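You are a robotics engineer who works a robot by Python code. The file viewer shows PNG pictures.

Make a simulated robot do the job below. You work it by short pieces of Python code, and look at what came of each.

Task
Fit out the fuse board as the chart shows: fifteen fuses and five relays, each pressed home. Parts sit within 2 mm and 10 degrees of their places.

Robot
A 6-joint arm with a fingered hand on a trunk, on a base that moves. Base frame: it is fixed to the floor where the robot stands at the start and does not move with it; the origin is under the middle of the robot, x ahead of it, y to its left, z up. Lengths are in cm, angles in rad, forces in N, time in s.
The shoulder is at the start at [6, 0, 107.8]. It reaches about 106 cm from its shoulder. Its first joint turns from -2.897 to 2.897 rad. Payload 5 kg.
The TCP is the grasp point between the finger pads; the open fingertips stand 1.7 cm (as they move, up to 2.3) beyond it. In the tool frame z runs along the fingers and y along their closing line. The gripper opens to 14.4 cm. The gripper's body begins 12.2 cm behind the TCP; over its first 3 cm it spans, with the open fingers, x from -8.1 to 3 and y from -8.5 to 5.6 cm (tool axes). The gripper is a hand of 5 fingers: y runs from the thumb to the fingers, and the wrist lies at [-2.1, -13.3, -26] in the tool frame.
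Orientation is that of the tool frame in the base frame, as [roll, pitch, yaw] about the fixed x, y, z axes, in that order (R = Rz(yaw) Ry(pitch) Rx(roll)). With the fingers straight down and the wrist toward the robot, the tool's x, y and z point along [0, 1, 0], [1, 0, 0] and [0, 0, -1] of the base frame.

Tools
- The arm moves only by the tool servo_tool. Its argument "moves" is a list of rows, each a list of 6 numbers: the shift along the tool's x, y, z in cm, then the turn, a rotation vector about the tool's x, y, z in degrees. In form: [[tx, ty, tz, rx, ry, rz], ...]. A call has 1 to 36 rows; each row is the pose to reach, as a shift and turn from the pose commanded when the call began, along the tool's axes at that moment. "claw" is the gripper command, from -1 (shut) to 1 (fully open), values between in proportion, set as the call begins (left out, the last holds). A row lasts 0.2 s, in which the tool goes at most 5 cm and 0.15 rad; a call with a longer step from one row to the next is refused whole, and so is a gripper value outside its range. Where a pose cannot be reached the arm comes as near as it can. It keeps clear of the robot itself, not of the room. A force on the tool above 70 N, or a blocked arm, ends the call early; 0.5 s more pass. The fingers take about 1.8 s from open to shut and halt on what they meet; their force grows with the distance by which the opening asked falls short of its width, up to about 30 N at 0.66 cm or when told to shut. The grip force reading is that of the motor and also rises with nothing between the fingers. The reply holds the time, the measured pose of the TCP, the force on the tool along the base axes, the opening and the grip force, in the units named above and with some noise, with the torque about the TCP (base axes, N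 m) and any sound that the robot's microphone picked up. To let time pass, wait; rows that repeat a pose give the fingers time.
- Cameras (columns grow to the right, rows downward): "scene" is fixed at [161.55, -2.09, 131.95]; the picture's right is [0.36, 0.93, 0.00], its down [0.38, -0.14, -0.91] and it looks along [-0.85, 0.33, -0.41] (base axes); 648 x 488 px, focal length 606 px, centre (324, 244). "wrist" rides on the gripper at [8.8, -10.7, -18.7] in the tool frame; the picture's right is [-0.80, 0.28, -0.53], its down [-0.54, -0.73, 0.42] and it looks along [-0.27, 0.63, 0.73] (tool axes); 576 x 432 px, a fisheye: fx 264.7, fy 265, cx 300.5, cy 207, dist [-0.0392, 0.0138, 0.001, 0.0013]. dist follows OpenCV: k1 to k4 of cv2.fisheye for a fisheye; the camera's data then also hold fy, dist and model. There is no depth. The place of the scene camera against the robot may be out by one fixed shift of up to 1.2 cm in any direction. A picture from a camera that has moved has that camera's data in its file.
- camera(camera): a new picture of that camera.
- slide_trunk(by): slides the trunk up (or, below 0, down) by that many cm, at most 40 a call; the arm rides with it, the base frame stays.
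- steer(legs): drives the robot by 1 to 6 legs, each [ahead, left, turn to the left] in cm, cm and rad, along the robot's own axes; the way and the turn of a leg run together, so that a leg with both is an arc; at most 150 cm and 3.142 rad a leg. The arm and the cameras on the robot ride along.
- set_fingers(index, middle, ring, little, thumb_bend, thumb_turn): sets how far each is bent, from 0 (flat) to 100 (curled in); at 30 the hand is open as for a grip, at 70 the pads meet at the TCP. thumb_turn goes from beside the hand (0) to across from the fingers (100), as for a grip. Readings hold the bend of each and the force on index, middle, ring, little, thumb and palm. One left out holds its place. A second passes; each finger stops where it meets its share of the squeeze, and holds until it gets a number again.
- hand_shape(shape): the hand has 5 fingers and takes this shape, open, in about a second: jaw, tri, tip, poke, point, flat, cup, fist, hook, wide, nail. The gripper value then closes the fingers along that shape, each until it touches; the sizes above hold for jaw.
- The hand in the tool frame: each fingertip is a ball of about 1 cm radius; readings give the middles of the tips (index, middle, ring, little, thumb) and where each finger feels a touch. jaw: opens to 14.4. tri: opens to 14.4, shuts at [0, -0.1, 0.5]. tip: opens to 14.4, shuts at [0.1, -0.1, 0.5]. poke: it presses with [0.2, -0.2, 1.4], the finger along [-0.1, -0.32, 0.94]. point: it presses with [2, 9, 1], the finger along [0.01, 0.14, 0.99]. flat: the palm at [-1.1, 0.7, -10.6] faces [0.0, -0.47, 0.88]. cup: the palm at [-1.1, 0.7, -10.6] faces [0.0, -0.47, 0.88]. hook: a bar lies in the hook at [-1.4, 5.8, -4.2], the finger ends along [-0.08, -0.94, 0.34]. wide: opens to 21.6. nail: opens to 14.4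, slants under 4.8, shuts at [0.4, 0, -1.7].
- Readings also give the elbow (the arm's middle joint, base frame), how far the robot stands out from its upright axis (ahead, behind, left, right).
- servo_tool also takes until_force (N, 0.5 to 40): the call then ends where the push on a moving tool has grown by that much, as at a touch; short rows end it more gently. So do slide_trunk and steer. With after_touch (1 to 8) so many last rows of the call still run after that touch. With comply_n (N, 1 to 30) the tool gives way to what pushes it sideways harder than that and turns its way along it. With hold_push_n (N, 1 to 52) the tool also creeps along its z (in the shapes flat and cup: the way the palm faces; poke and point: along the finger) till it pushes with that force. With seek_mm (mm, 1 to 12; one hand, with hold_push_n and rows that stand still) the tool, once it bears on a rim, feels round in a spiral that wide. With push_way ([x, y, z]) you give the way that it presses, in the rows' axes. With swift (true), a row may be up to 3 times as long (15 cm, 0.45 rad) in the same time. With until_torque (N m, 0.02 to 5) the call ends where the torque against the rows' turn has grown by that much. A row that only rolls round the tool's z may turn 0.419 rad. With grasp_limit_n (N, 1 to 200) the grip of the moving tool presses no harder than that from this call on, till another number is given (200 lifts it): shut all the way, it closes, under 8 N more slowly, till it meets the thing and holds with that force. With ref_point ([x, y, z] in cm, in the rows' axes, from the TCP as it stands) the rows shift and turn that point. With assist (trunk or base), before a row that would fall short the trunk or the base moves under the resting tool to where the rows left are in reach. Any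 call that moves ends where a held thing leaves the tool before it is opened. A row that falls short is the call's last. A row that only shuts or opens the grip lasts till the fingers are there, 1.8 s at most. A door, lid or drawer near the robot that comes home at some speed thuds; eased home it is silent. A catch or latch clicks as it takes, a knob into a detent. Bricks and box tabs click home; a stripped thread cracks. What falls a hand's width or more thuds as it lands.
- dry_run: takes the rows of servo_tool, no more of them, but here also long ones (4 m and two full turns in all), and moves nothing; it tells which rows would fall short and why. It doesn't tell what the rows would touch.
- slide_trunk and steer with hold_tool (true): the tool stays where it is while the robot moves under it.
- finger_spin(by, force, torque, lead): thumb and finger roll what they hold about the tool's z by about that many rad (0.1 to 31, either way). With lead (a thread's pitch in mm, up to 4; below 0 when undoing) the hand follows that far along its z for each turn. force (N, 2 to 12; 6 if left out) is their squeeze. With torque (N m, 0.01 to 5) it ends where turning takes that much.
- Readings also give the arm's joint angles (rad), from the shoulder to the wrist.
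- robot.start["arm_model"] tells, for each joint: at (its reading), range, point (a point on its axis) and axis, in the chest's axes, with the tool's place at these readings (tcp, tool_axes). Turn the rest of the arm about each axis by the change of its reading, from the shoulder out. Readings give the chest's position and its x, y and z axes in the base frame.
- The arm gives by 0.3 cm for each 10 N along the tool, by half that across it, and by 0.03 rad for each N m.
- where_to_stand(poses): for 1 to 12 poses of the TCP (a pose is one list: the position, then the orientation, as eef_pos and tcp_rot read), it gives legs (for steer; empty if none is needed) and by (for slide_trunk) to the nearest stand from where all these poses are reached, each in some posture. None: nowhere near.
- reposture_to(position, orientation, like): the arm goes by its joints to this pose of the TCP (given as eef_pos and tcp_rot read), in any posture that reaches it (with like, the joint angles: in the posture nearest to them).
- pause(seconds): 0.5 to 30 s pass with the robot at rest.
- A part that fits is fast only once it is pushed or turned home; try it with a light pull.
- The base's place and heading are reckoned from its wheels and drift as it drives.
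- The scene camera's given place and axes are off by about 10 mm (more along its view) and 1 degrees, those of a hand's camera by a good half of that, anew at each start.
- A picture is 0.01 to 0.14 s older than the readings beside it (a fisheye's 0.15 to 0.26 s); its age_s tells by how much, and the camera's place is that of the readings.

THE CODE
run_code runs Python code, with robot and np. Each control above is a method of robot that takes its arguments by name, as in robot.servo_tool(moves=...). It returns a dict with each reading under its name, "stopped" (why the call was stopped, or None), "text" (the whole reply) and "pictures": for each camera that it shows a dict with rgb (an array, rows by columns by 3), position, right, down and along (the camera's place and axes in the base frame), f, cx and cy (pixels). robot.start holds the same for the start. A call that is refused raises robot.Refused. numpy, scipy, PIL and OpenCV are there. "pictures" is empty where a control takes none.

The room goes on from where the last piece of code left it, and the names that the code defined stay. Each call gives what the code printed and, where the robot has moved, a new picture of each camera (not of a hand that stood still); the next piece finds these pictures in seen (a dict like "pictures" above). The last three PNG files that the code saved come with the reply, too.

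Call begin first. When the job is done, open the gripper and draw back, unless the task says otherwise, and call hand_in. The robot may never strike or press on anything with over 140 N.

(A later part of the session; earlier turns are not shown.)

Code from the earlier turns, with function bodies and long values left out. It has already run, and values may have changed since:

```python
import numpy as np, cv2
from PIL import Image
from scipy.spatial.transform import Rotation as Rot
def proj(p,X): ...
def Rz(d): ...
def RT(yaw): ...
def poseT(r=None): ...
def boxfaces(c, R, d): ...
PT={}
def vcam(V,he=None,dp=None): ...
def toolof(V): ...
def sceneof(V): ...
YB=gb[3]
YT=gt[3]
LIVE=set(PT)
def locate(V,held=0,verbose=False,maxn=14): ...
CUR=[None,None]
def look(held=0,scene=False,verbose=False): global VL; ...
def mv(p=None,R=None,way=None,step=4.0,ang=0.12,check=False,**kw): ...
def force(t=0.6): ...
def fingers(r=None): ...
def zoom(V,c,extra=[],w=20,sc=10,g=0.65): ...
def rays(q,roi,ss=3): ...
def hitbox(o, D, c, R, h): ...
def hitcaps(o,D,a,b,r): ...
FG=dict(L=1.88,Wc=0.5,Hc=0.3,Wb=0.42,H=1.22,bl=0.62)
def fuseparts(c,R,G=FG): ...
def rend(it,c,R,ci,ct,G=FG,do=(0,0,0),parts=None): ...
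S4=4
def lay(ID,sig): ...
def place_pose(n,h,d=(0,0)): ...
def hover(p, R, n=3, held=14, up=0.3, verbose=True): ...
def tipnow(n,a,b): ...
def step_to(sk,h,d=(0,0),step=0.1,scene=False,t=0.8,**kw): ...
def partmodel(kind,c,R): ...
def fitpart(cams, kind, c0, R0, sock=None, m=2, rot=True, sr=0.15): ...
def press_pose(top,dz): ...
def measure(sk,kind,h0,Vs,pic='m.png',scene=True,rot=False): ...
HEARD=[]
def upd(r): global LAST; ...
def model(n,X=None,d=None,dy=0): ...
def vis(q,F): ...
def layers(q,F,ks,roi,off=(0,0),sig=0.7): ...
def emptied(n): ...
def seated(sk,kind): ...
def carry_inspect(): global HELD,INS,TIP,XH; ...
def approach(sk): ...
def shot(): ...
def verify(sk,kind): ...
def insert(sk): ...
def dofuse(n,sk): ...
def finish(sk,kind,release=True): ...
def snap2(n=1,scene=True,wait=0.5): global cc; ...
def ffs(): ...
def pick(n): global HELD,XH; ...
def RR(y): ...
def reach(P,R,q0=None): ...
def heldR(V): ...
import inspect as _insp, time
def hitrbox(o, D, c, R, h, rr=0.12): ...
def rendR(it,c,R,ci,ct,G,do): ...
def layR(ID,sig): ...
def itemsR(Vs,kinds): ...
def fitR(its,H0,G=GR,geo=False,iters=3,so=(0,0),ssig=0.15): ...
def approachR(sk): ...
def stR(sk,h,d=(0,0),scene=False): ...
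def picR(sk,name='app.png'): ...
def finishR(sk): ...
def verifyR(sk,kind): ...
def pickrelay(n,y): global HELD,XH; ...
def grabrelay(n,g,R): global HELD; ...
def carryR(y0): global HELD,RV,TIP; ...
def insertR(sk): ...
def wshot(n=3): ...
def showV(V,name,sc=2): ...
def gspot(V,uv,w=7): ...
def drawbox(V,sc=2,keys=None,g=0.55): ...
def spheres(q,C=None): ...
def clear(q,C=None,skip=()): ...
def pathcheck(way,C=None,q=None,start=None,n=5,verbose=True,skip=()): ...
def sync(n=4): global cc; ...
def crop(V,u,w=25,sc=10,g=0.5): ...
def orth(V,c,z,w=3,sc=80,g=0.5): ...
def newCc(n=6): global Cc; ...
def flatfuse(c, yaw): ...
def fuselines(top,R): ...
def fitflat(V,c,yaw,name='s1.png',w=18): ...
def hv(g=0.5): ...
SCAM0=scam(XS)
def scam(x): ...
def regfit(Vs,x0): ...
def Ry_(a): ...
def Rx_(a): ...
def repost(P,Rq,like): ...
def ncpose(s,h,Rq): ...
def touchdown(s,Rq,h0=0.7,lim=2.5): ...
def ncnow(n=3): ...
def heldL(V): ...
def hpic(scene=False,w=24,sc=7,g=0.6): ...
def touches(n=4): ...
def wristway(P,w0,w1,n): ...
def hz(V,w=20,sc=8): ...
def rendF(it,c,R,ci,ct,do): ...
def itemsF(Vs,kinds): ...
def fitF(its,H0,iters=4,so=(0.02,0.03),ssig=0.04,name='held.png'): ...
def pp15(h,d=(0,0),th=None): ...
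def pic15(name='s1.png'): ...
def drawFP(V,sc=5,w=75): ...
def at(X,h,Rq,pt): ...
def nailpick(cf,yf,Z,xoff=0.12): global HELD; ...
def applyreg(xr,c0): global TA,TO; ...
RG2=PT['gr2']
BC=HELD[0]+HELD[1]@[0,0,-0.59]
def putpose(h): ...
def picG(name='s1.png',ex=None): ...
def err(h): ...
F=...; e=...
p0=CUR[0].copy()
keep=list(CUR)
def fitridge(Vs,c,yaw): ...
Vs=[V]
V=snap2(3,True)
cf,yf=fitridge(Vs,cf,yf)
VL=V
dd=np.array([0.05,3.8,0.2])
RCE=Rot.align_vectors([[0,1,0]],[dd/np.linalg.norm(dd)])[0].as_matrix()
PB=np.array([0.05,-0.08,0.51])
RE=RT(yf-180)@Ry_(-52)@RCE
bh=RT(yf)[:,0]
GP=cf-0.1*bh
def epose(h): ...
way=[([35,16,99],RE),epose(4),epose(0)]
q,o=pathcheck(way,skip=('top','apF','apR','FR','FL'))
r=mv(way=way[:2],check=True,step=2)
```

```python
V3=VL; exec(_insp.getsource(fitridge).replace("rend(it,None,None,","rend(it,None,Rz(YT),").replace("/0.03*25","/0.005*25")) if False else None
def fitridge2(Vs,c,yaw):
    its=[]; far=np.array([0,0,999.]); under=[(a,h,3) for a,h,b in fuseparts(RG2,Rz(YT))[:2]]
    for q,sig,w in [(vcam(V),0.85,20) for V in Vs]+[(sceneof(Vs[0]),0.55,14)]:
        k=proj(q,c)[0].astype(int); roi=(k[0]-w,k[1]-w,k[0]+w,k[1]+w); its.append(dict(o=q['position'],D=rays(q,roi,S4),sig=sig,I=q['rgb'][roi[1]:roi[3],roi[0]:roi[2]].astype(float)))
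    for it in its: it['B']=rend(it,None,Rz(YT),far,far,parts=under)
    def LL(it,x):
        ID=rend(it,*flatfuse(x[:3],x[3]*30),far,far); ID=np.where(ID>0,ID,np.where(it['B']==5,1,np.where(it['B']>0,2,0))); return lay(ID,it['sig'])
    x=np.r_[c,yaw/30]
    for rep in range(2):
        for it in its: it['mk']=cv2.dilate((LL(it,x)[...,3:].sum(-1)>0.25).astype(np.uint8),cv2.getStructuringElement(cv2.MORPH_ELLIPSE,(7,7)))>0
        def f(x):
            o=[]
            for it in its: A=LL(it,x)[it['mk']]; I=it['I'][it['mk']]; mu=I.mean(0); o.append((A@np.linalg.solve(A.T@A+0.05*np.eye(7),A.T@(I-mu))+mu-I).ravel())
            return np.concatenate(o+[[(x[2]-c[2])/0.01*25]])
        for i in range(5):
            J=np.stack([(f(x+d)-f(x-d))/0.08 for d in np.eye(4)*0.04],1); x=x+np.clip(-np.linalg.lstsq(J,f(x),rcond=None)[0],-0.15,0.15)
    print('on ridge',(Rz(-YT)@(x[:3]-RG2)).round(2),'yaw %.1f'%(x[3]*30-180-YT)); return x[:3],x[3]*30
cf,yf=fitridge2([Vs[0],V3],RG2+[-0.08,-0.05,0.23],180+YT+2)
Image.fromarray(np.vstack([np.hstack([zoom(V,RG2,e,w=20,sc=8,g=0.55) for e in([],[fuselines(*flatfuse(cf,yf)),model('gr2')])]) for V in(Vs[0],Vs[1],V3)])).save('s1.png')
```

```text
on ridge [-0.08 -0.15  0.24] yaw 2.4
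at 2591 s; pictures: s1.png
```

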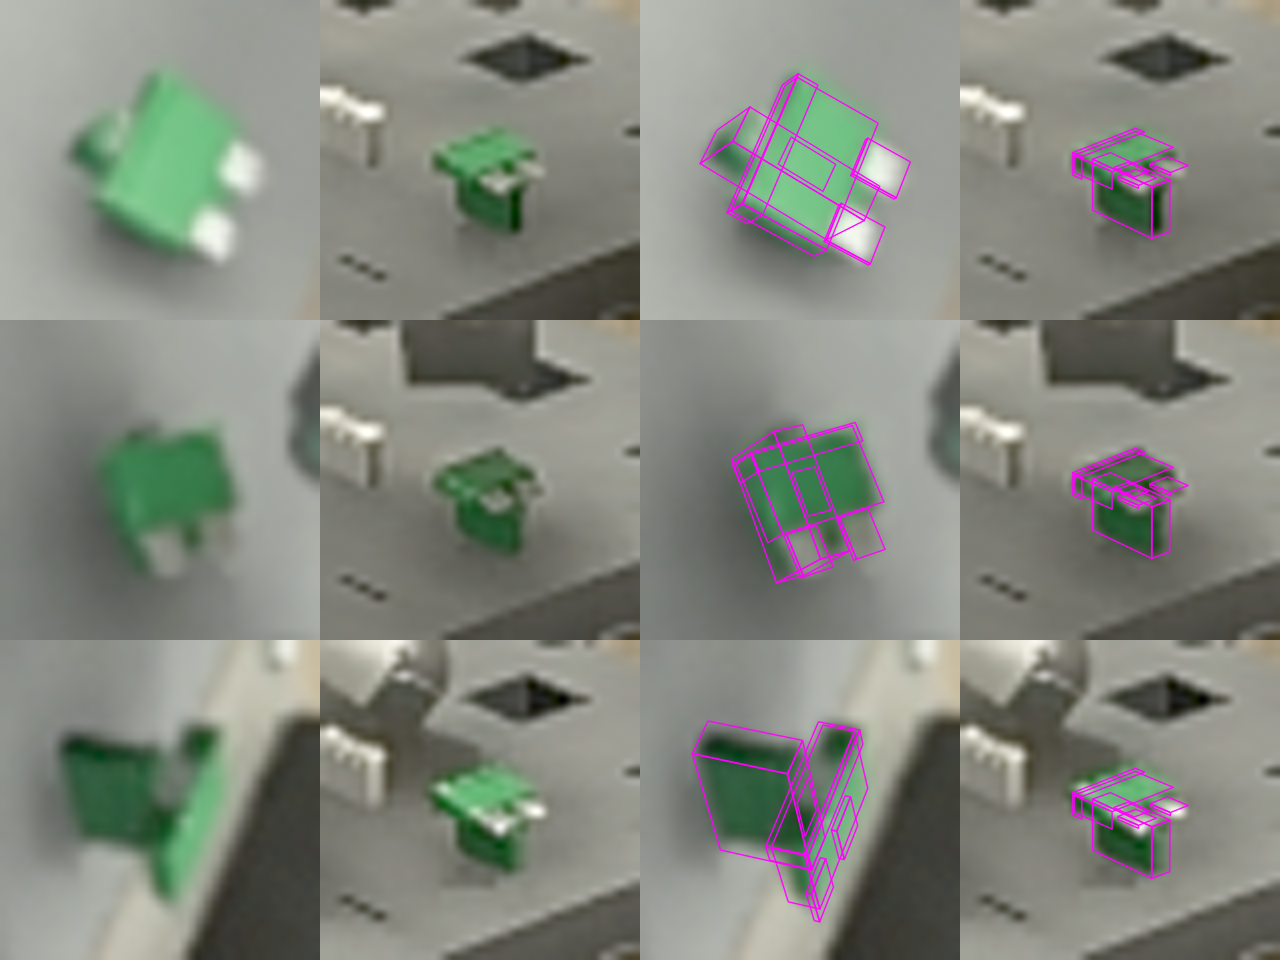

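```python
PB=np.array([0.05,-0.10,0.51]); RE=RT(yf-180)@Ry_(-52)@RCE; bh=RT(yf)[:,0]; lh=np.array([-bh[1],bh[0],0]); GP=cf-0.1*bh
hover(*epose(1.8),2,held=20)
r=mv(*epose(0.4),step=0.4,until_force=2.5); assert not r['stopped']
def eerr():
    keep=list(CUR); a,b=look(20,True); CUR[0],CUR[1]=keep; d=a+b@PB-GP; return np.array([d@bh,d@lh,d[2]])
for i in range(7):
    mv(way=[epose(0.35),epose(0.0)],step=0.2); F=force(0.6); e=eerr(); print(i,e.round(2),F.round(1),ffs(),len(VL['O']),VL['dp'][:3].round(2))
    if abs(e[0])<0.08 and abs(e[1])<0.08 and abs(e[2])<0.04 and F[2]<1: break
    CUR[0]=CUR[0]+0.6*(bh*e[0]+lh*e[1]+[0,0,e[2]])
def balls(V):
    tp,tR=toolof(V); F=[]
    for k in(0,4): F+=boxfaces(tp+tR@V['tips'][k]+[0,0,0.05],np.eye(3),[0.1,0.1,0.1])
    return F
picG('s1.png',[fuselines(*flatfuse(cf,yf)),model('gr2'),balls(VL)]); print(fingers())
```

```text
hover bias [-0.008 -0.011  0.014] [0.005 0.006 0.014] [ 0.16 -0.19 -0.05] 9 0.26
0 [0.02 0.12 0.07] [ 0.2  0.  -0.2] [0.0, 0.2] 8 [0.1  0.01 0.02]
1 [ 0.01 -0.    0.02] [-0.2 -0.1  0.1] [0.0, 0.0] 7 [0.11 0.01 0.02]
gap 2.75 gf 0.1 ff [0.0, 0.0] tips [ 0.07  2.25  0.63  0.03 -2.5   0.42] touch None
at 2601 s; pictures: scene, wrist, s1.png
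```

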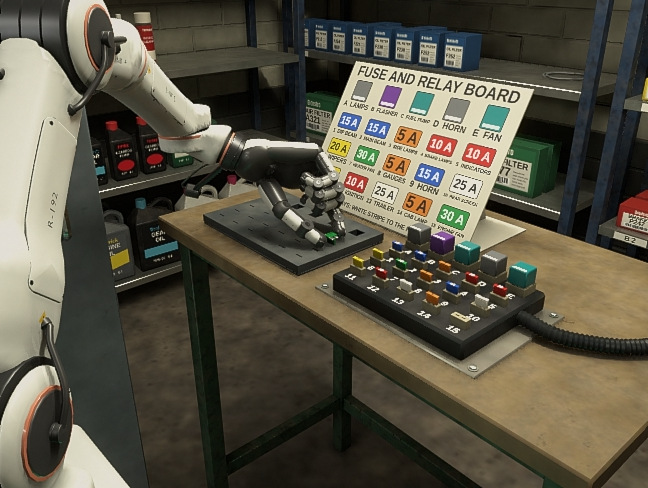

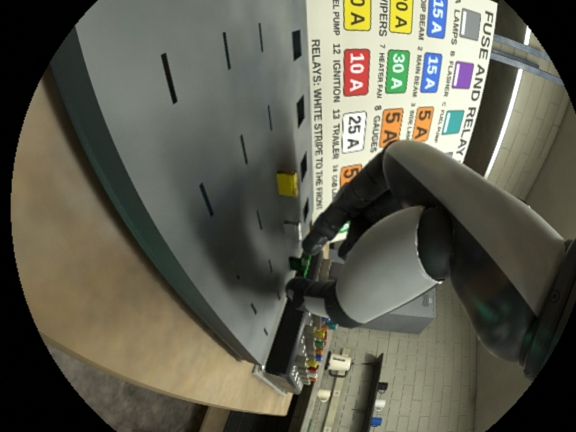

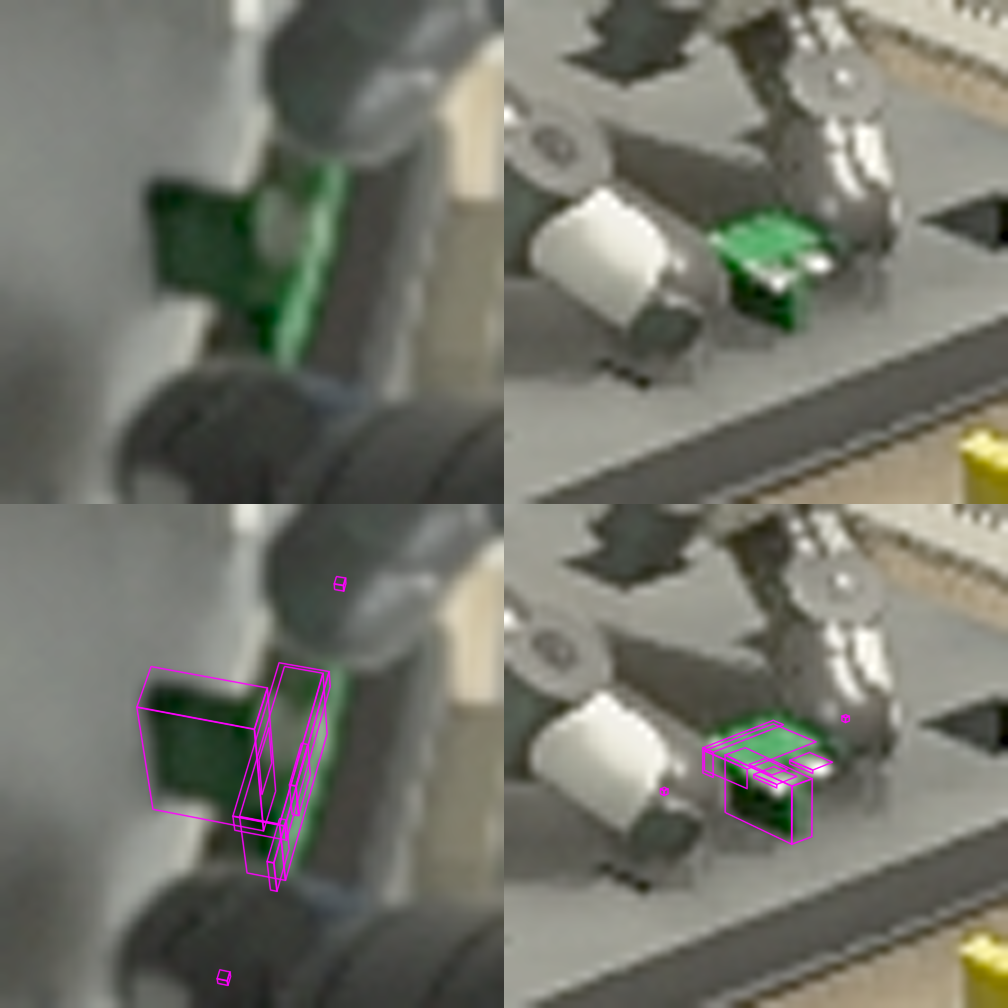

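```python
def offs(V,show=None):
    q=vcam(V); tp,tR=toolof(V); k=proj(q,RG2)[0].astype(int); w=22; roi=(k[0]-w,k[1]-w,k[0]+w,k[1]+w); it=dict(o=q['position'],D=rays(q,roi,S4)); I=q['rgb'][roi[1]:roi[3],roi[0]:roi[2]].astype(float)
    G=(I[...,1]-0.5*(I[...,0]+I[...,2]))/(I.mean(-1)+10); far=np.array([0,0,999.]); under=[(a,h,3) for a,h,b in fuseparts(RG2,Rz(YT))[:2]]; top,Rf=flatfuse(cf,yf); up=[(a,h,3) for a,h,b in fuseparts(top,Rf)[:2]]
    vs=np.cross(q['along'],[0,0,1]); vs=np.cross(RG2-q['position'],[0,0,1]); vs/=np.linalg.norm(vs)
    def LL(x):
        do=vs*x[0]+[0,0,x[1]]; A=rend(it,None,Rf,far,far,do=do,parts=up); B=rend(it,None,Rz(YT),far,far,do=do,parts=under); ID=np.where(A>0,A,np.where(B>0,1,0))
        t,_=hitbox(it['o']+do,it['D'],top,Rf,np.array([0.36,0.21,0.01])); ID[np.isfinite(t)]=2; return lay(ID,0.85)[...,:6]
    best=[]
    for a in np.arange(-0.3,0.31,0.05):
        for b in np.arange(-0.3,0.31,0.05):
            A=LL([a,b]).reshape(-1,6); y=G.ravel(); best.append((((A@np.linalg.lstsq(A,y,rcond=None)[0]-y)**2).sum(),a,b))
    best.sort(); print('camera is off by (sideways, up)',np.round(best[:4],2).tolist(),vs.round(2)); return best[0][1]*vs+[0,0,best[0][2]]
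o3=offs(V3); o4=offs(VL)
V=snap2(3,True); locate(V,20); o5=offs(V); print(V['dp'][:3],np.degrees(V['dp'][3:]))
Image.fromarray(np.hstack([crop(sceneof(W),proj(SCAM0,RG2)[0],14,16,0.55) for W in(Vs[0],V3,V)])).save('s1.png')
```

```text
camera is off by (sideways, up) [[10.5, -0.0, -0.05], [10.62, -0.0, -0.0], [10.82, -0.05, -0.05], [10.96, -0.05, -0.0]] [ 0.54 -0.84  0.  ]
camera is off by (sideways, up) [[9.33, -0.0, -0.15], [9.37, 0.05, -0.15], [9.99, -0.0, -0.2], [10.03, 0.05, -0.1]] [ 0.51 -0.86  0.  ]
camera is off by (sideways, up) [[9.07, -0.0, -0.15], [9.09, 0.05, -0.15], [9.51, 0.05, -0.1], [9.7, -0.0, -0.1]] [ 0.51 -0.86  0.  ]
[0.11  0.006 0.014] [-0.026 -0.058 -0.113]
at 2602 s; pictures: scene, wrist, s1.png
```

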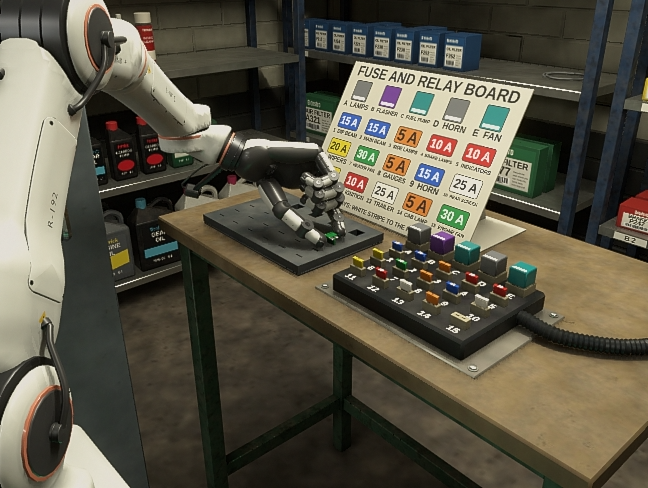

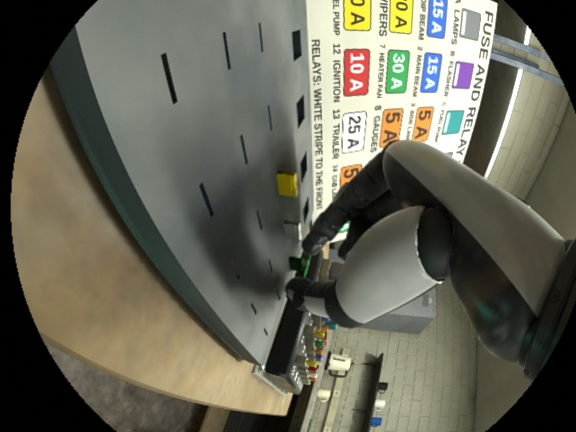

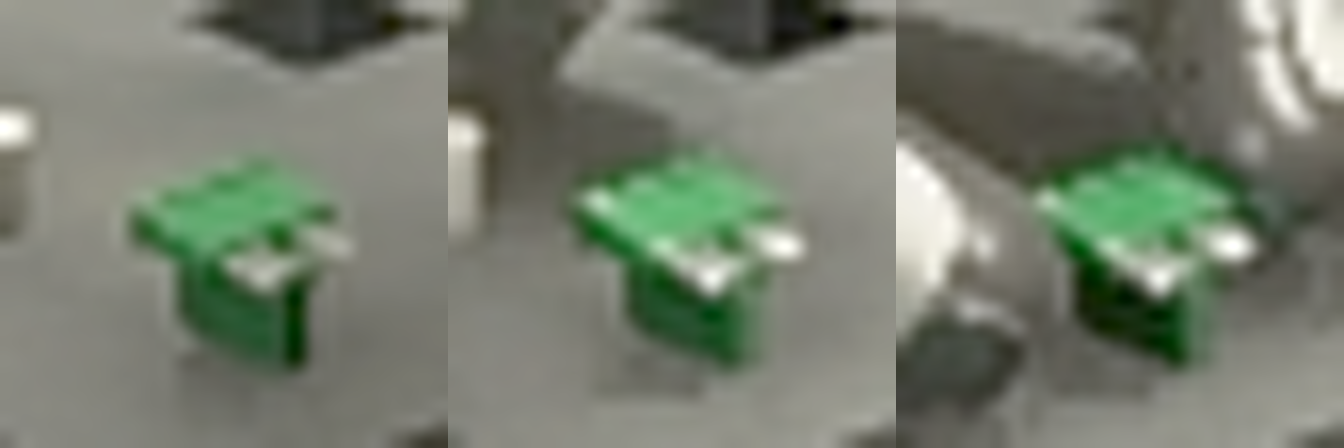

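```python
for i in range(6):
    mv(way=[epose(0.45),epose(0.1)],step=0.2); F=force(0.6); e=eerr()-[0,0,0.1]; print(i,e.round(2),F.round(1),ffs())
    if abs(e[0])<0.08 and abs(e[1])<0.08 and abs(e[2])<0.035: break
    CUR[0]=CUR[0]+0.6*(bh*e[0]+lh*e[1]+[0,0,e[2]])
o=offs(VL); a,b=toolof(VL); a=a+0.7*o; tp_,R_=flatfuse(cf,yf); HELD=(b.T@(tp_-a),b.T@R_); print(HELD)
p0=CUR[0].copy(); mv(claw=-1,grasp_limit_n=3); print(force(0.6).round(1),fingers()); touches(3); ims=[hpic(True)]
if min(ffs())>1:
    mv(p0+[0,0,0.7],RE,step=0.35); print(force(0.6).round(1),fingers()); touches(4); ims.append(hpic(True))
Image.fromarray(np.vstack(ims)).save('s1.png')
```

```text
0 [-0.01 -0.01  0.02] [0.2 0.2 0. ] [0.0, 0.1]
camera is off by (sideways, up) [[9.43, -0.0, -0.15], [9.48, 0.05, -0.15], [10.12, 0.05, -0.1], [10.21, -0.05, -0.15]] [ 0.51 -0.86  0.  ]
(array([ 0.357, -0.073,  0.147]), array([[-0.008, -0.787,  0.617],
       [-0.999,  0.037,  0.034],
       [-0.05 , -0.616, -0.787]]))
[-0.2  0.2  0.4] gap 1.18 gf 2.9 ff [3.3, 3.4] tips [ 0.13  1.6   0.72  0.02 -2.01  0.32] touch [[0.2, 0.77, 0.49], [0.08, -1.08, 0.4]]
touch (tool) [ 0.18  0.79  0.53  0.09 -1.11  0.41] in fuse [-0.88 -0.06 -0.38  1.03  0.01 -0.41] [3.2, 3.3] [ 0.13  1.6   0.72  0.02 -2.01  0.32]
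[ 0.2 -0.   0.1] gap 1.18 gf 3.1 ff [3.3, 3.3] tips [ 0.13  1.6   0.72  0.02 -2.01  0.32] touch [[0.12, 0.86, 0.55], [0.16, -1.15, 0.38]]
touch (tool) [ 0.21  0.81  0.49  0.09 -1.12  0.42] in fuse [-0.9  -0.06 -0.33  1.03  0.   -0.41] [3.3, 3.2] [ 0.13  1.6   0.72  0.02 -2.01  0.32]
at 2614 s; pictures: scene, wrist, s1.png
```

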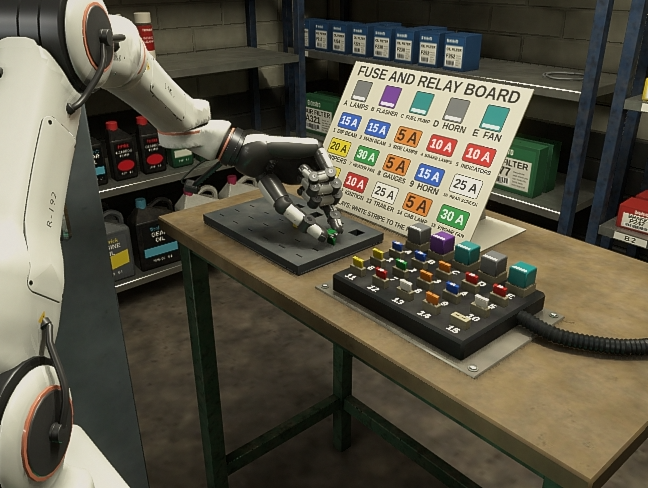

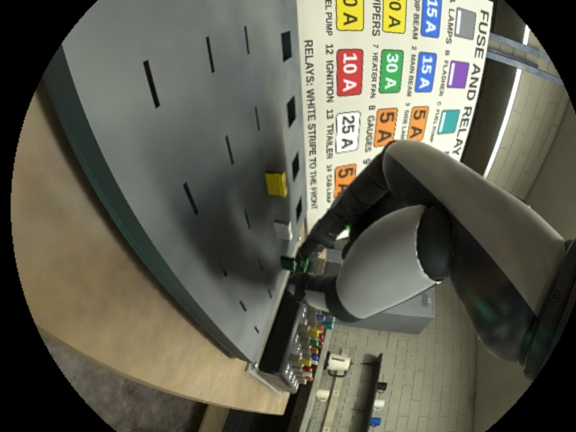

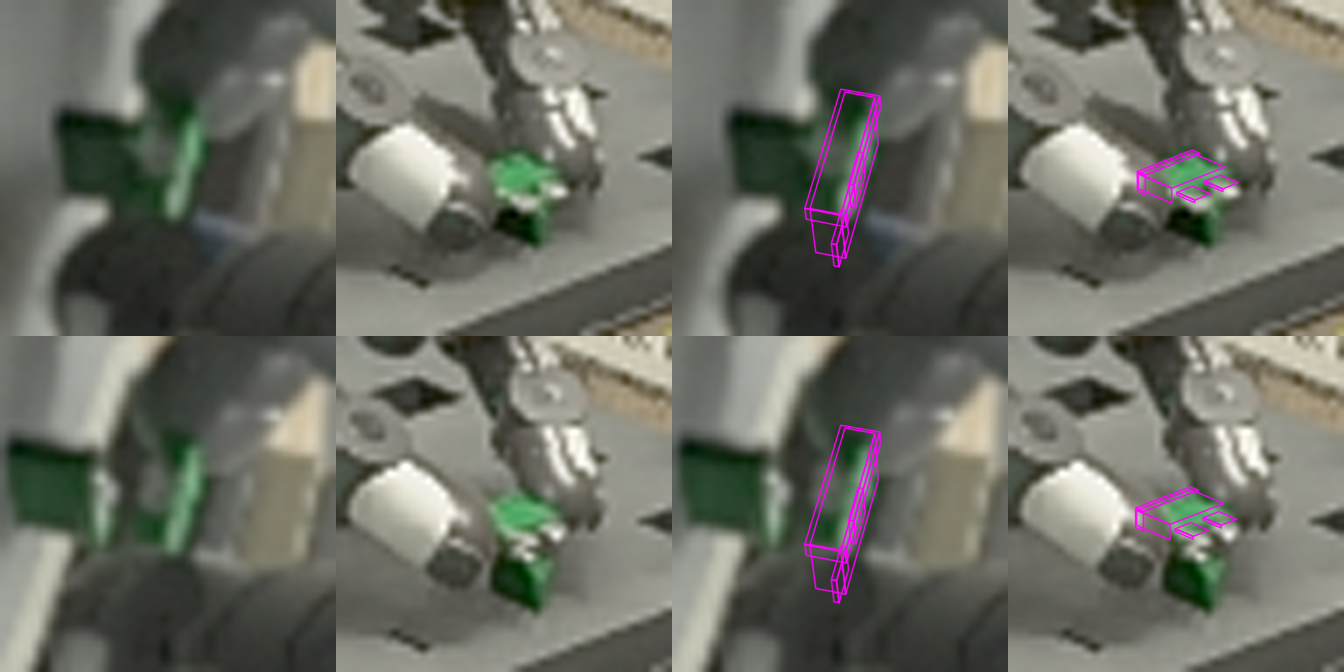

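```python
HELD[0][1]=-0.13
mv(claw=-1,grasp_limit_n=6); force(1); touches(3); ims=[hpic(True)]; force(5); touches(3); ims.append(hpic(True)); assert min(ffs())>3
Image.fromarray(np.vstack(ims)).save('s2.png')
way=[(p0+[0,0,4],RE),([37,15,97],RT(0)@Ry_(-20)),([48,14,97.5],RT(0)),([72,12,97],RT(-10)),([80,9,94],RT(-15))]; pathcheck(way,skip=('top','apF','apR','FR','FL'))
r=mv(way=way,check=True,step=2.5); print(r['joint angles'],fingers()); assert min(ffs())>3
LIVE.add('gr2')
def rendF(it,c,R,ci,ct,do):
    o=it['o']+do; D=it['D']; T=np.full(D.shape[:2],np.inf); ID=np.zeros(D.shape[:2],int)
    for k,(a,dr,r) in enumerate(((ci,[0,1.7,-2.4],0.92),(ct,[0,-1.0,-2.8],1.08))):
        t=hitcaps(o,D,a,a+dr,r); m=t<T; T[m]=t[m]; ID[m]=1+k
    for cc_,h,base in fuseparts(c,R,FG):
        t,ax=hitbox(o,D,cc_,R,h); m=t<T; T[m]=t[m]; ID[m]=base+(ax[m] if base==3 else 0)
    t,ax=hitbox(o,D,c,R,np.array([0.36,0.21,0.01])); m=t<T; T[m]=t[m]; ID[m]=7
    return ID
def insp(yaws=(-15,-50,-80,-112)):
    IV=[]
    for y in yaws:
        mv([80,9,90.5],RT(y),check=True); V=snap2(2,True); CUR[0],CUR[1]=locate(V,14); IV.append(V); print(y,len(V['O']),fingers())
    return IV
IV=insp(); H1,x1=fitF(itemsF([IV[1]]+IV,'wssss'),HELD); HELD=H1; print(HELD[1]); Image.fromarray(np.vstack([hz(V,18,7) for V in IV])).save('s1.png'); touches(3)
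```

```text
touch (tool) [ 0.23  0.8   0.5   0.12 -1.13  0.39] in fuse [-0.95 -0.08 -0.32  0.99 -0.   -0.37] [5.9, 5.9] [ 0.12  1.53  0.58  0.02 -2.01  0.32]
touch (tool) [ 0.18  0.77  0.49  0.11 -1.1   0.38] in fuse [-0.92 -0.04 -0.35  0.96  0.02 -0.37] [5.6, 5.7] [ 0.12  1.53  0.58  0.15 -2.01  0.48]
[34.9 17.8 94. ] [-0.74  0.53  0.    1.5  -1.61  1.54  0.41] ((6.1, 'fore', 'handle'), np.float64(0.0))
[37. 15. 97.] [-0.55  0.19  0.    1.71 -1.05  1.11  0.5 ] ((7.6, 'hand3', 'chart'), np.float64(0.0))
[48.  14.  97.5] [-0.16 -0.05  0.    1.95 -0.35  0.71  0.09] ((7.5, 'hand0', 'rel'), np.float64(0.0))
[72. 12. 97.] [ 0.36 -0.04  0.    1.96  0.02  0.7  -0.49] ((7.3, 'hand0', 'board'), np.float64(0.0))
[80.  9. 94.] [ 0.54 -0.01  0.    2.    0.15  0.64 -0.65] ((6.9, 'hand0', 'cond'), np.float64(0.0))
[0.541, -0.005, 0.0, 1.993, 0.162, 0.641, -0.667] gap 1.38 gf 6.1 ff [6.2, 6.2] tips [ 0.11  1.58  0.57 -0.02 -1.8   0.36] touch [[0.23, 1.02, 0.44], [0.08, -1.01, 0.4]]
-15 6 gap 1.38 gf 5.8 ff [6.2, 6.3] tips [ 0.11  1.58  0.57 -0.02 -1.8   0.36] touch [[0.09, 0.89, 0.54], [0.12, -1.04, 0.37]]
-50 8 gap 1.38 gf 6.1 ff [5.9, 5.9] tips [ 0.11  1.58  0.57  0.01 -1.93  0.38] touch [[0.13, 0.92, 0.48], [0.02, -1.07, 0.37]]
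-80 5 gap 1.57 gf 6.1 ff [6.1, 6.3] tips [ 0.11  1.58  0.57 -0.02 -1.85  0.28] touch [[0.18, 0.92, 0.36], [0.07, -0.91, 0.28]]
no features
-112 0 gap 1.57 gf 5.9 ff [6.2, 6.2] tips [ 0.11  1.58  0.57 -0.02 -1.85  0.28] touch [[0.19, 0.83, 0.35], [0.1, -1.05, 0.3]]
top [ 0.495 -0.056  0.114] turn in fuse axes [ 1.   0.4 -0.2] tip [-0.641 -0.104  1.509] tips [ 0.05  1.56  0.47  0.01 -1.85  0.33] [ 0.01 -0.02 -0.01 -0.    0.02 -0.01  0.04 -0.04  0.02  0.03 -0.08 -0.02]
[[-0.01  -0.776  0.631]
 [-0.999  0.035  0.027]
 [-0.043 -0.63  -0.775]]
touch (tool) [ 0.21  0.89  0.4   0.11 -1.01  0.29] in fuse [-0.95  0.07 -0.38  0.95  0.16 -0.4 ] [6.2, 6.2] [ 0.11  1.58  0.57 -0.02 -1.85  0.28]
at 2642 s; pictures: scene, wrist, s2.png, held.png, s1.png
```

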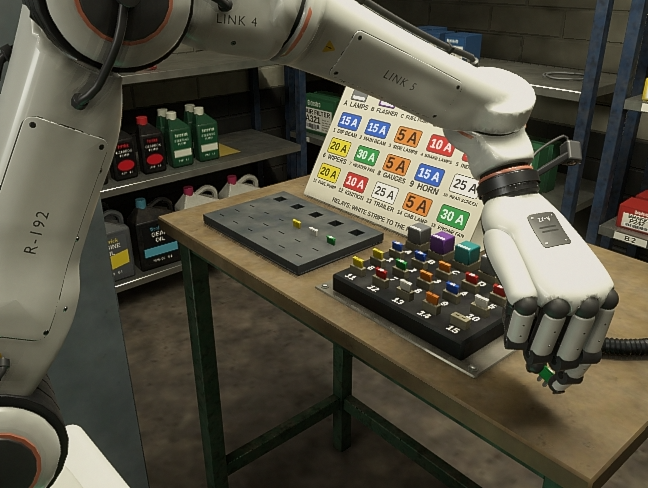

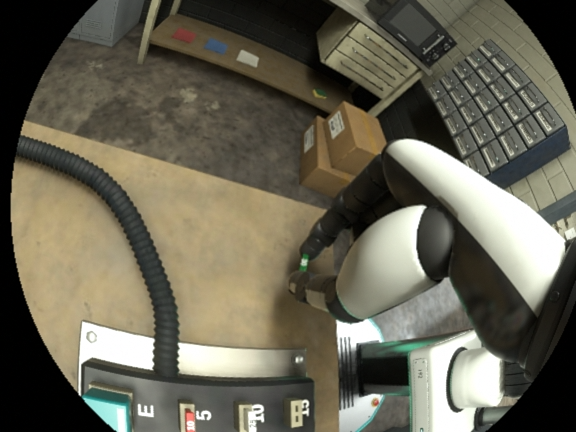

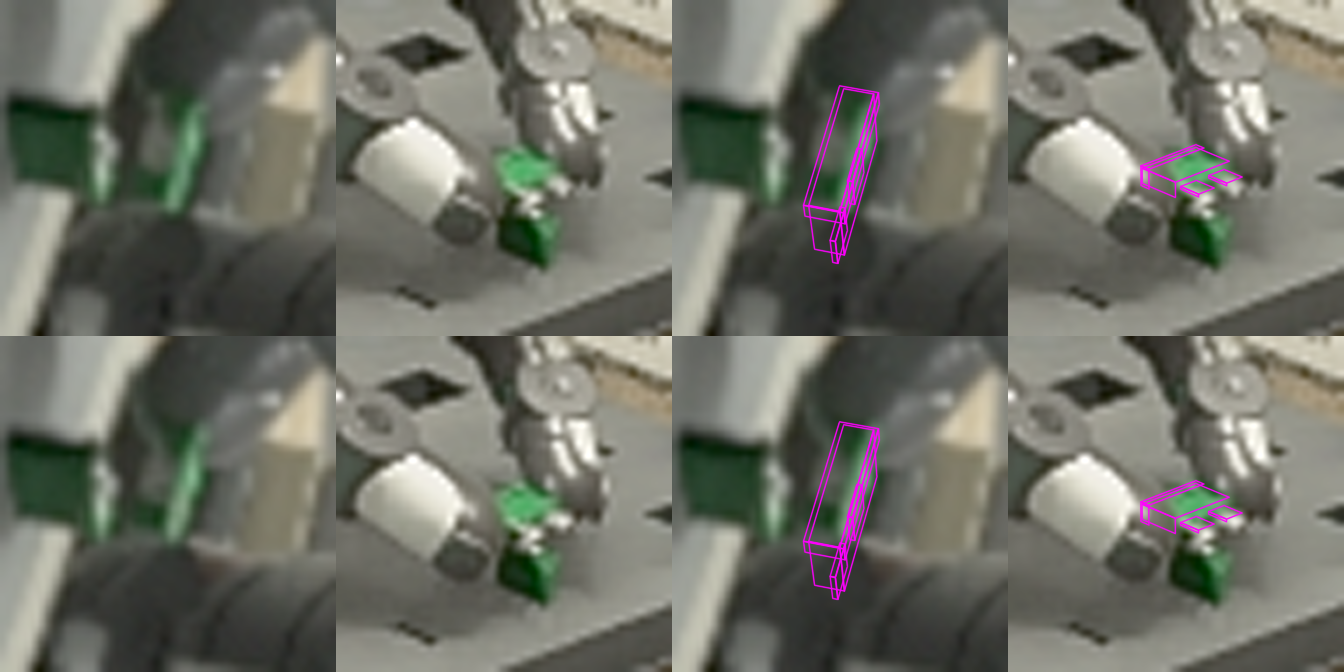

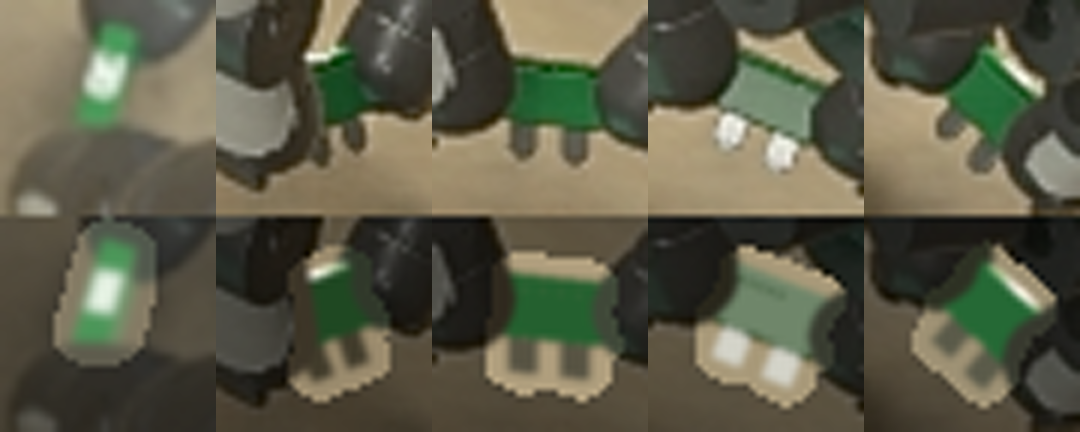

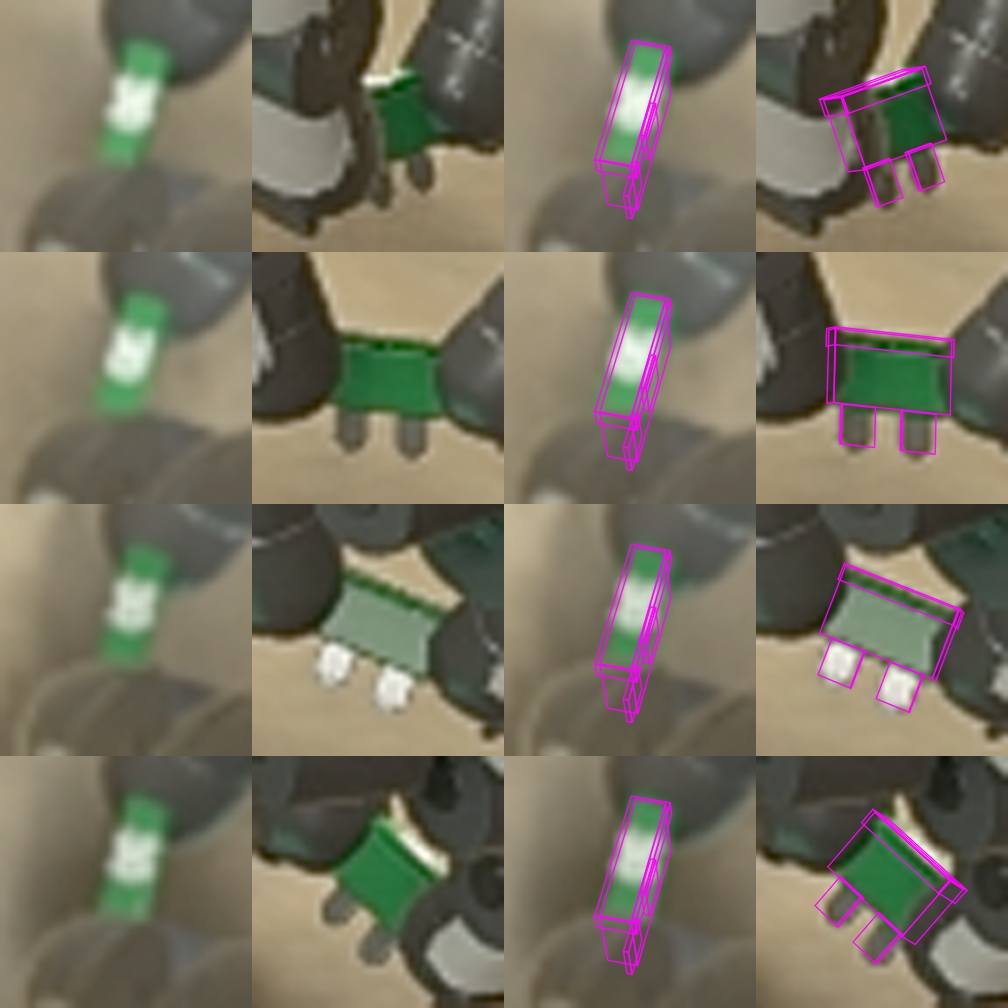

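```python
if HELD[1][1,0]<0: HELD=(HELD[0],HELD[1]@np.diag([-1,-1,1.]))
TIP=HELD[0]+HELD[1]@[0,0,-1.8]; TH=0; p,R=pp15(0); print(TIP,p,R)
for nm,pt in(('index',[0.1,1.6,0.57]),('DIP',[0.5,3.3,-1.3]),('thumb',[0,-1.9,0.35]),('thumbIP',[0,-3.2,-2.4]),('mid',[-1.3,3.8,-3.3]),('ring',[-3.7,3.6,-4.1]),('little',[-5.8,3.2,-5.5])): print(nm,(Rz(-YB)@(p+R@pt-PT['15'])).round(2))
p,R=pp15(4); way=[([80,9,96],RT(-95)),([74,8,97],R),(p,R),pp15(0)]; q,o=pathcheck(way,skip=('top','apF','apR','FR'))
LIVE.discard('15'); r=mv(way=way[:3],check=True,step=2); print(r['stopped'],r['joint angles'],fingers()); look(14,False,True); print(CUR[0]-p)
p,R=pp15(0.7); hover(p,R,4); keep=list(CUR); look(14,True,True); CUR[0],CUR[1]=keep; print(tipnow('15',*toolof(VL)))
pic15(); touches(3)
```

```text
[-0.641 -0.104  1.509] [66.964 10.494 92.353] [[ 0.03   0.998  0.059]
 [ 0.775 -0.061  0.629]
 [ 0.631  0.027 -0.775]]
index [ 1.67 -0.08  1.24]
DIP [ 3.29 -1.    2.99]
thumb [-1.84 -0.17  1.26]
thumbIP [-3.25 -1.86  3.35]
mid [ 3.69 -3.68  3.42]
ring [ 3.43 -6.04  2.52]
little [ 2.95 -8.53  2.27]
[80.  9. 96.] [ 0.2   0.17  0.    1.73 -1.11  1.48  1.27] ((5.9, 'hand10', 'board'), np.float64(0.0))
[74.  8. 97.] [ 0.07 -0.26  0.    2.36 -1.39  0.86  2.36] ((7.3, 'hand1', 'board'), np.float64(0.0))
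[67.  10.5 96.4] [-0.14 -0.17  0.    2.3  -1.43  1.04  2.44] ((6.5, 'hand1', 'board'), np.float64(0.0))
[67.  10.5 92.4] [-0.14 -0.11  0.    2.34 -1.5   0.99  2.6 ] ((3.2, 'hand1', 'board'), np.float64(0.0))
None [-0.136, -0.168, 0.0, 2.292, -1.428, 1.045, 2.443] gap 1.34 gf 6.3 ff [5.6, 5.5] tips [ 0.11  1.58  0.57  0.04 -1.92  0.39] touch [[0.16, 0.85, 0.52], [0.08, -0.97, 0.37]]
n 13 rms 0.24 dp [ 0.107  0.043 -0.004] [-0.002  0.014 -0.155]
[ 0.015  0.01  -0.014]
hover bias [ 0.049 -0.016  0.019] [0.015 0.021 0.02 ] [-0.03  0.05 -0.24] 11 0.23
n 11 rms 0.23 dp [-0.001  0.077 -0.062] [ 0.007  0.025 -0.109]
[0.067 0.013 0.733]
touch (tool) [ 0.15  0.91  0.46  0.07 -0.99  0.39] in fuse [ 0.98 -0.09 -0.46 -0.92 -0.12 -0.51] [5.7, 5.4] [ 0.11  1.58  0.57  0.04 -1.92  0.39]
at 2656 s; pictures: scene, wrist, s1.png
```

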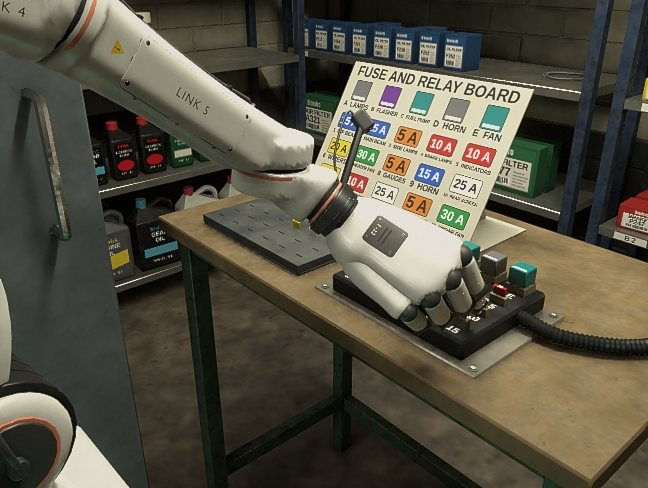

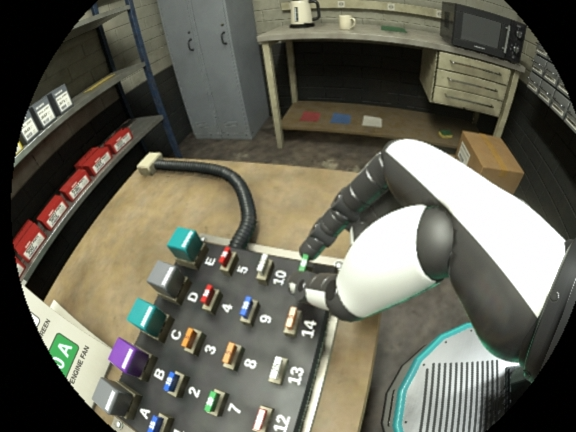

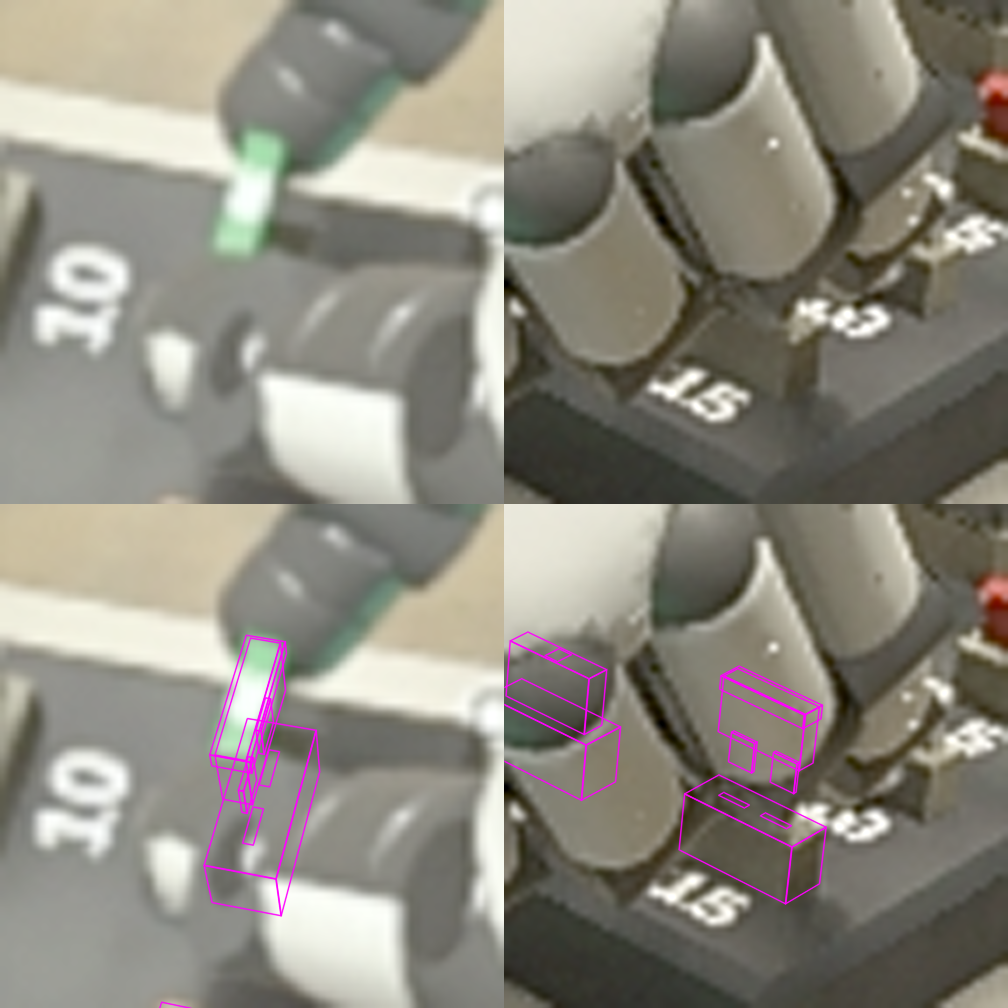

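```python
def st15(h,d=(0,0),scene=False):
    p,R=pp15(h,d); r=mv(p,R,step=0.15); F=force(0.7); keep=list(CUR); a,b=look(14,scene); CUR[0],CUR[1]=keep; t=tipnow('15',a,b)
    print('  h %.2f'%h,t.round(2),F.round(1),fingers(),len(VL['O'])); return F,t
n0=len(HEARD)
for h in(0.35,0.2,0.07,-0.06,-0.19,-0.32):
    F,t=st15(h)
    if F[2]>1.8: break
keep=list(CUR); look(14,True); CUR[0],CUR[1]=keep; pic15()
```

```text
h 0.35 [-0.02  0.05  0.39] [-0.4  0.3  0. ] gap 1.34 gf 6.3 ff [5.6, 5.5] tips [ 0.11  1.58  0.57  0.04 -1.92  0.39] touch [[0.17, 0.88, 0.55], [0.17, -1.0, 0.36]] 9
  h 0.20 [0.02 0.01 0.24] [-0.1 -0.  -0.1] gap 1.34 gf 5.8 ff [5.6, 5.5] tips [ 0.11  1.58  0.57  0.04 -1.92  0.39] touch [[0.22, 0.88, 0.56], [0.14, -1.01, 0.42]] 11
  h 0.07 [0.02 0.02 0.09] [ 0.3 -0.5  1.4] gap 1.34 gf 6.1 ff [5.9, 5.5] tips [ 0.11  1.58  0.57  0.09 -1.98  0.43] touch [[0.12, 0.88, 0.57], [0.12, -0.99, 0.39]] 10
  h -0.06 [ 0.04 -0.04  0.01] [ 0.  -0.6  1.6] gap 1.35 gf 5.7 ff [5.6, 5.9] tips [ 0.11  1.58  0.57  0.09 -1.98  0.43] touch [[0.15, 0.98, 0.54], [0.02, -1.01, 0.35]] 11
  h -0.19 [ 0.07  0.06 -0.1 ] [-0.2 -0.7  3.5] gap 1.37 gf 5.9 ff [5.8, 5.9] tips [ 0.11  1.58  0.57  0.09 -1.98  0.43] touch [[0.12, 0.87, 0.54], [0.11, -0.98, 0.36]] 11
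at 2665 s; pictures: scene, wrist, s1.png
```

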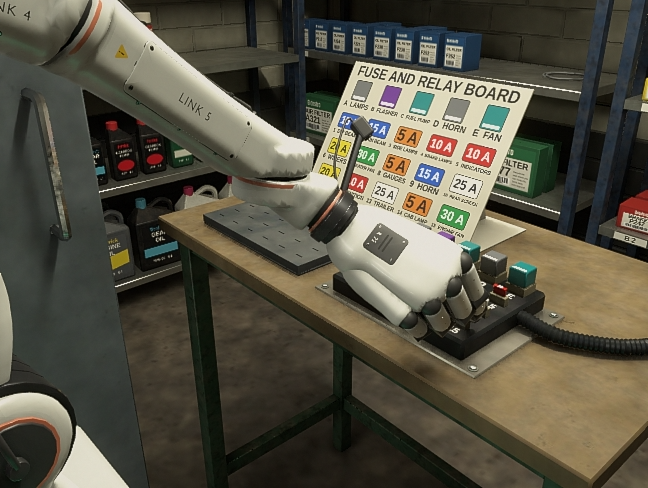

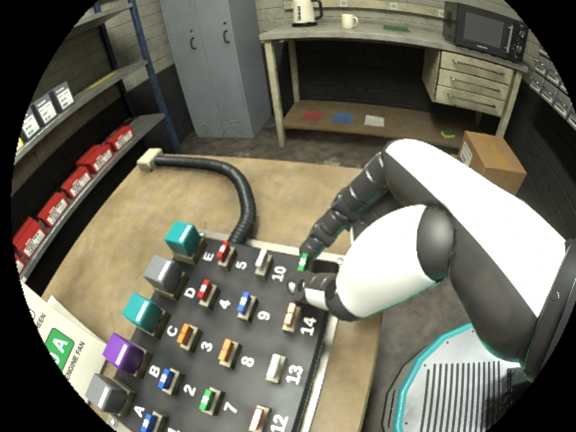

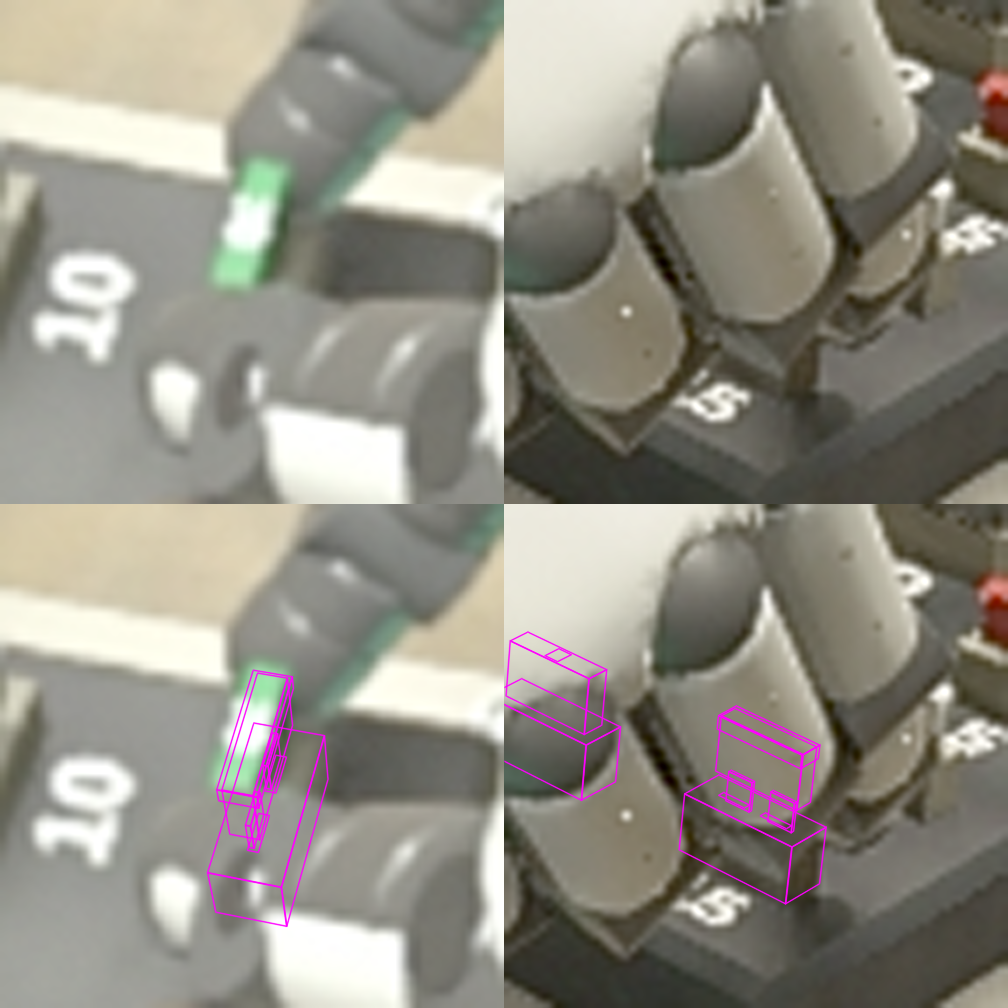

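```python
mv(claw=-1,grasp_limit_n=12); print(force(0.6).round(1),fingers())
for h in np.arange(-0.34,-1.25,-0.16):
    F,t=st15(h)
    if len(HEARD)>n0 or F[2]>12.5 or (F[2]>7.5 and t[2]>-0.2): break
keep=list(CUR); look(14,True); CUR[0],CUR[1]=keep; pic15()
```

```text
[-0.7 -0.   2.8] gap 1.32 gf 12.4 ff [11.3, 11.9] tips [ 0.11  1.58  0.57  0.06 -1.81  0.34] touch [[0.12, 0.9, 0.46], [0.08, -0.88, 0.43]]
  h -0.34 [ 0.04  0.02 -0.22] [-0.9 -0.3  5.3] gap 1.36 gf 12.2 ff [11.2, 12.6] tips [ 0.11  1.58  0.57  0.06 -1.81  0.34] touch [[0.1, 0.89, 0.52], [0.04, -1.02, 0.44]] 11
  h -0.50 [ 0.04 -0.   -0.24] [-1.  -0.7  4.8] gap 1.37 gf 12.7 ff [11.2, 12.6] tips [ 0.11  1.58  0.57  0.06 -1.81  0.34] touch [[0.07, 0.91, 0.48], [0.06, -0.99, 0.4]] 10
  h -0.66 [ 0.03  0.03 -0.53] [-0.2 -0.5  4.4] gap 1.35 gf 12.0 ff [11.2, 12.3] tips [ 0.16  1.45  0.66  0.17 -1.74  0.31] touch [[0.08, 0.89, 0.41], [-0.02, -1.02, 0.43]] 8
  h -0.82 [ 0.03  0.02 -0.58] [-1.6 -0.6  5.8] gap 1.36 gf 12.1 ff [10.9, 12.9] tips [ 0.16  1.45  0.66  0.17 -1.74  0.31] touch [[0.13, 0.83, 0.51], [0.0, -1.0, 0.43]] 9
  h -0.98 [ 0.04  0.07 -0.68] [-2.4 -0.9  7.4] gap 1.37 gf 12.5 ff [10.8, 14.1] tips [ 0.16  1.45  0.66  0.17 -1.74  0.31] touch [[0.09, 0.81, 0.55], [-0.02, -1.06, 0.44]] 10
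  h -1.14 [ 0.05  0.08 -0.76] [-2.4 -1.  10.1] gap 1.36 gf 12.1 ff [11.7, 14.9] tips [ 0.07  1.37  0.56  0.17 -1.74  0.31] touch [[0.14, 0.84, 0.63], [-0.02, -1.12, 0.48]] 9
at 2678 s; pictures: scene, wrist, s1.png
```

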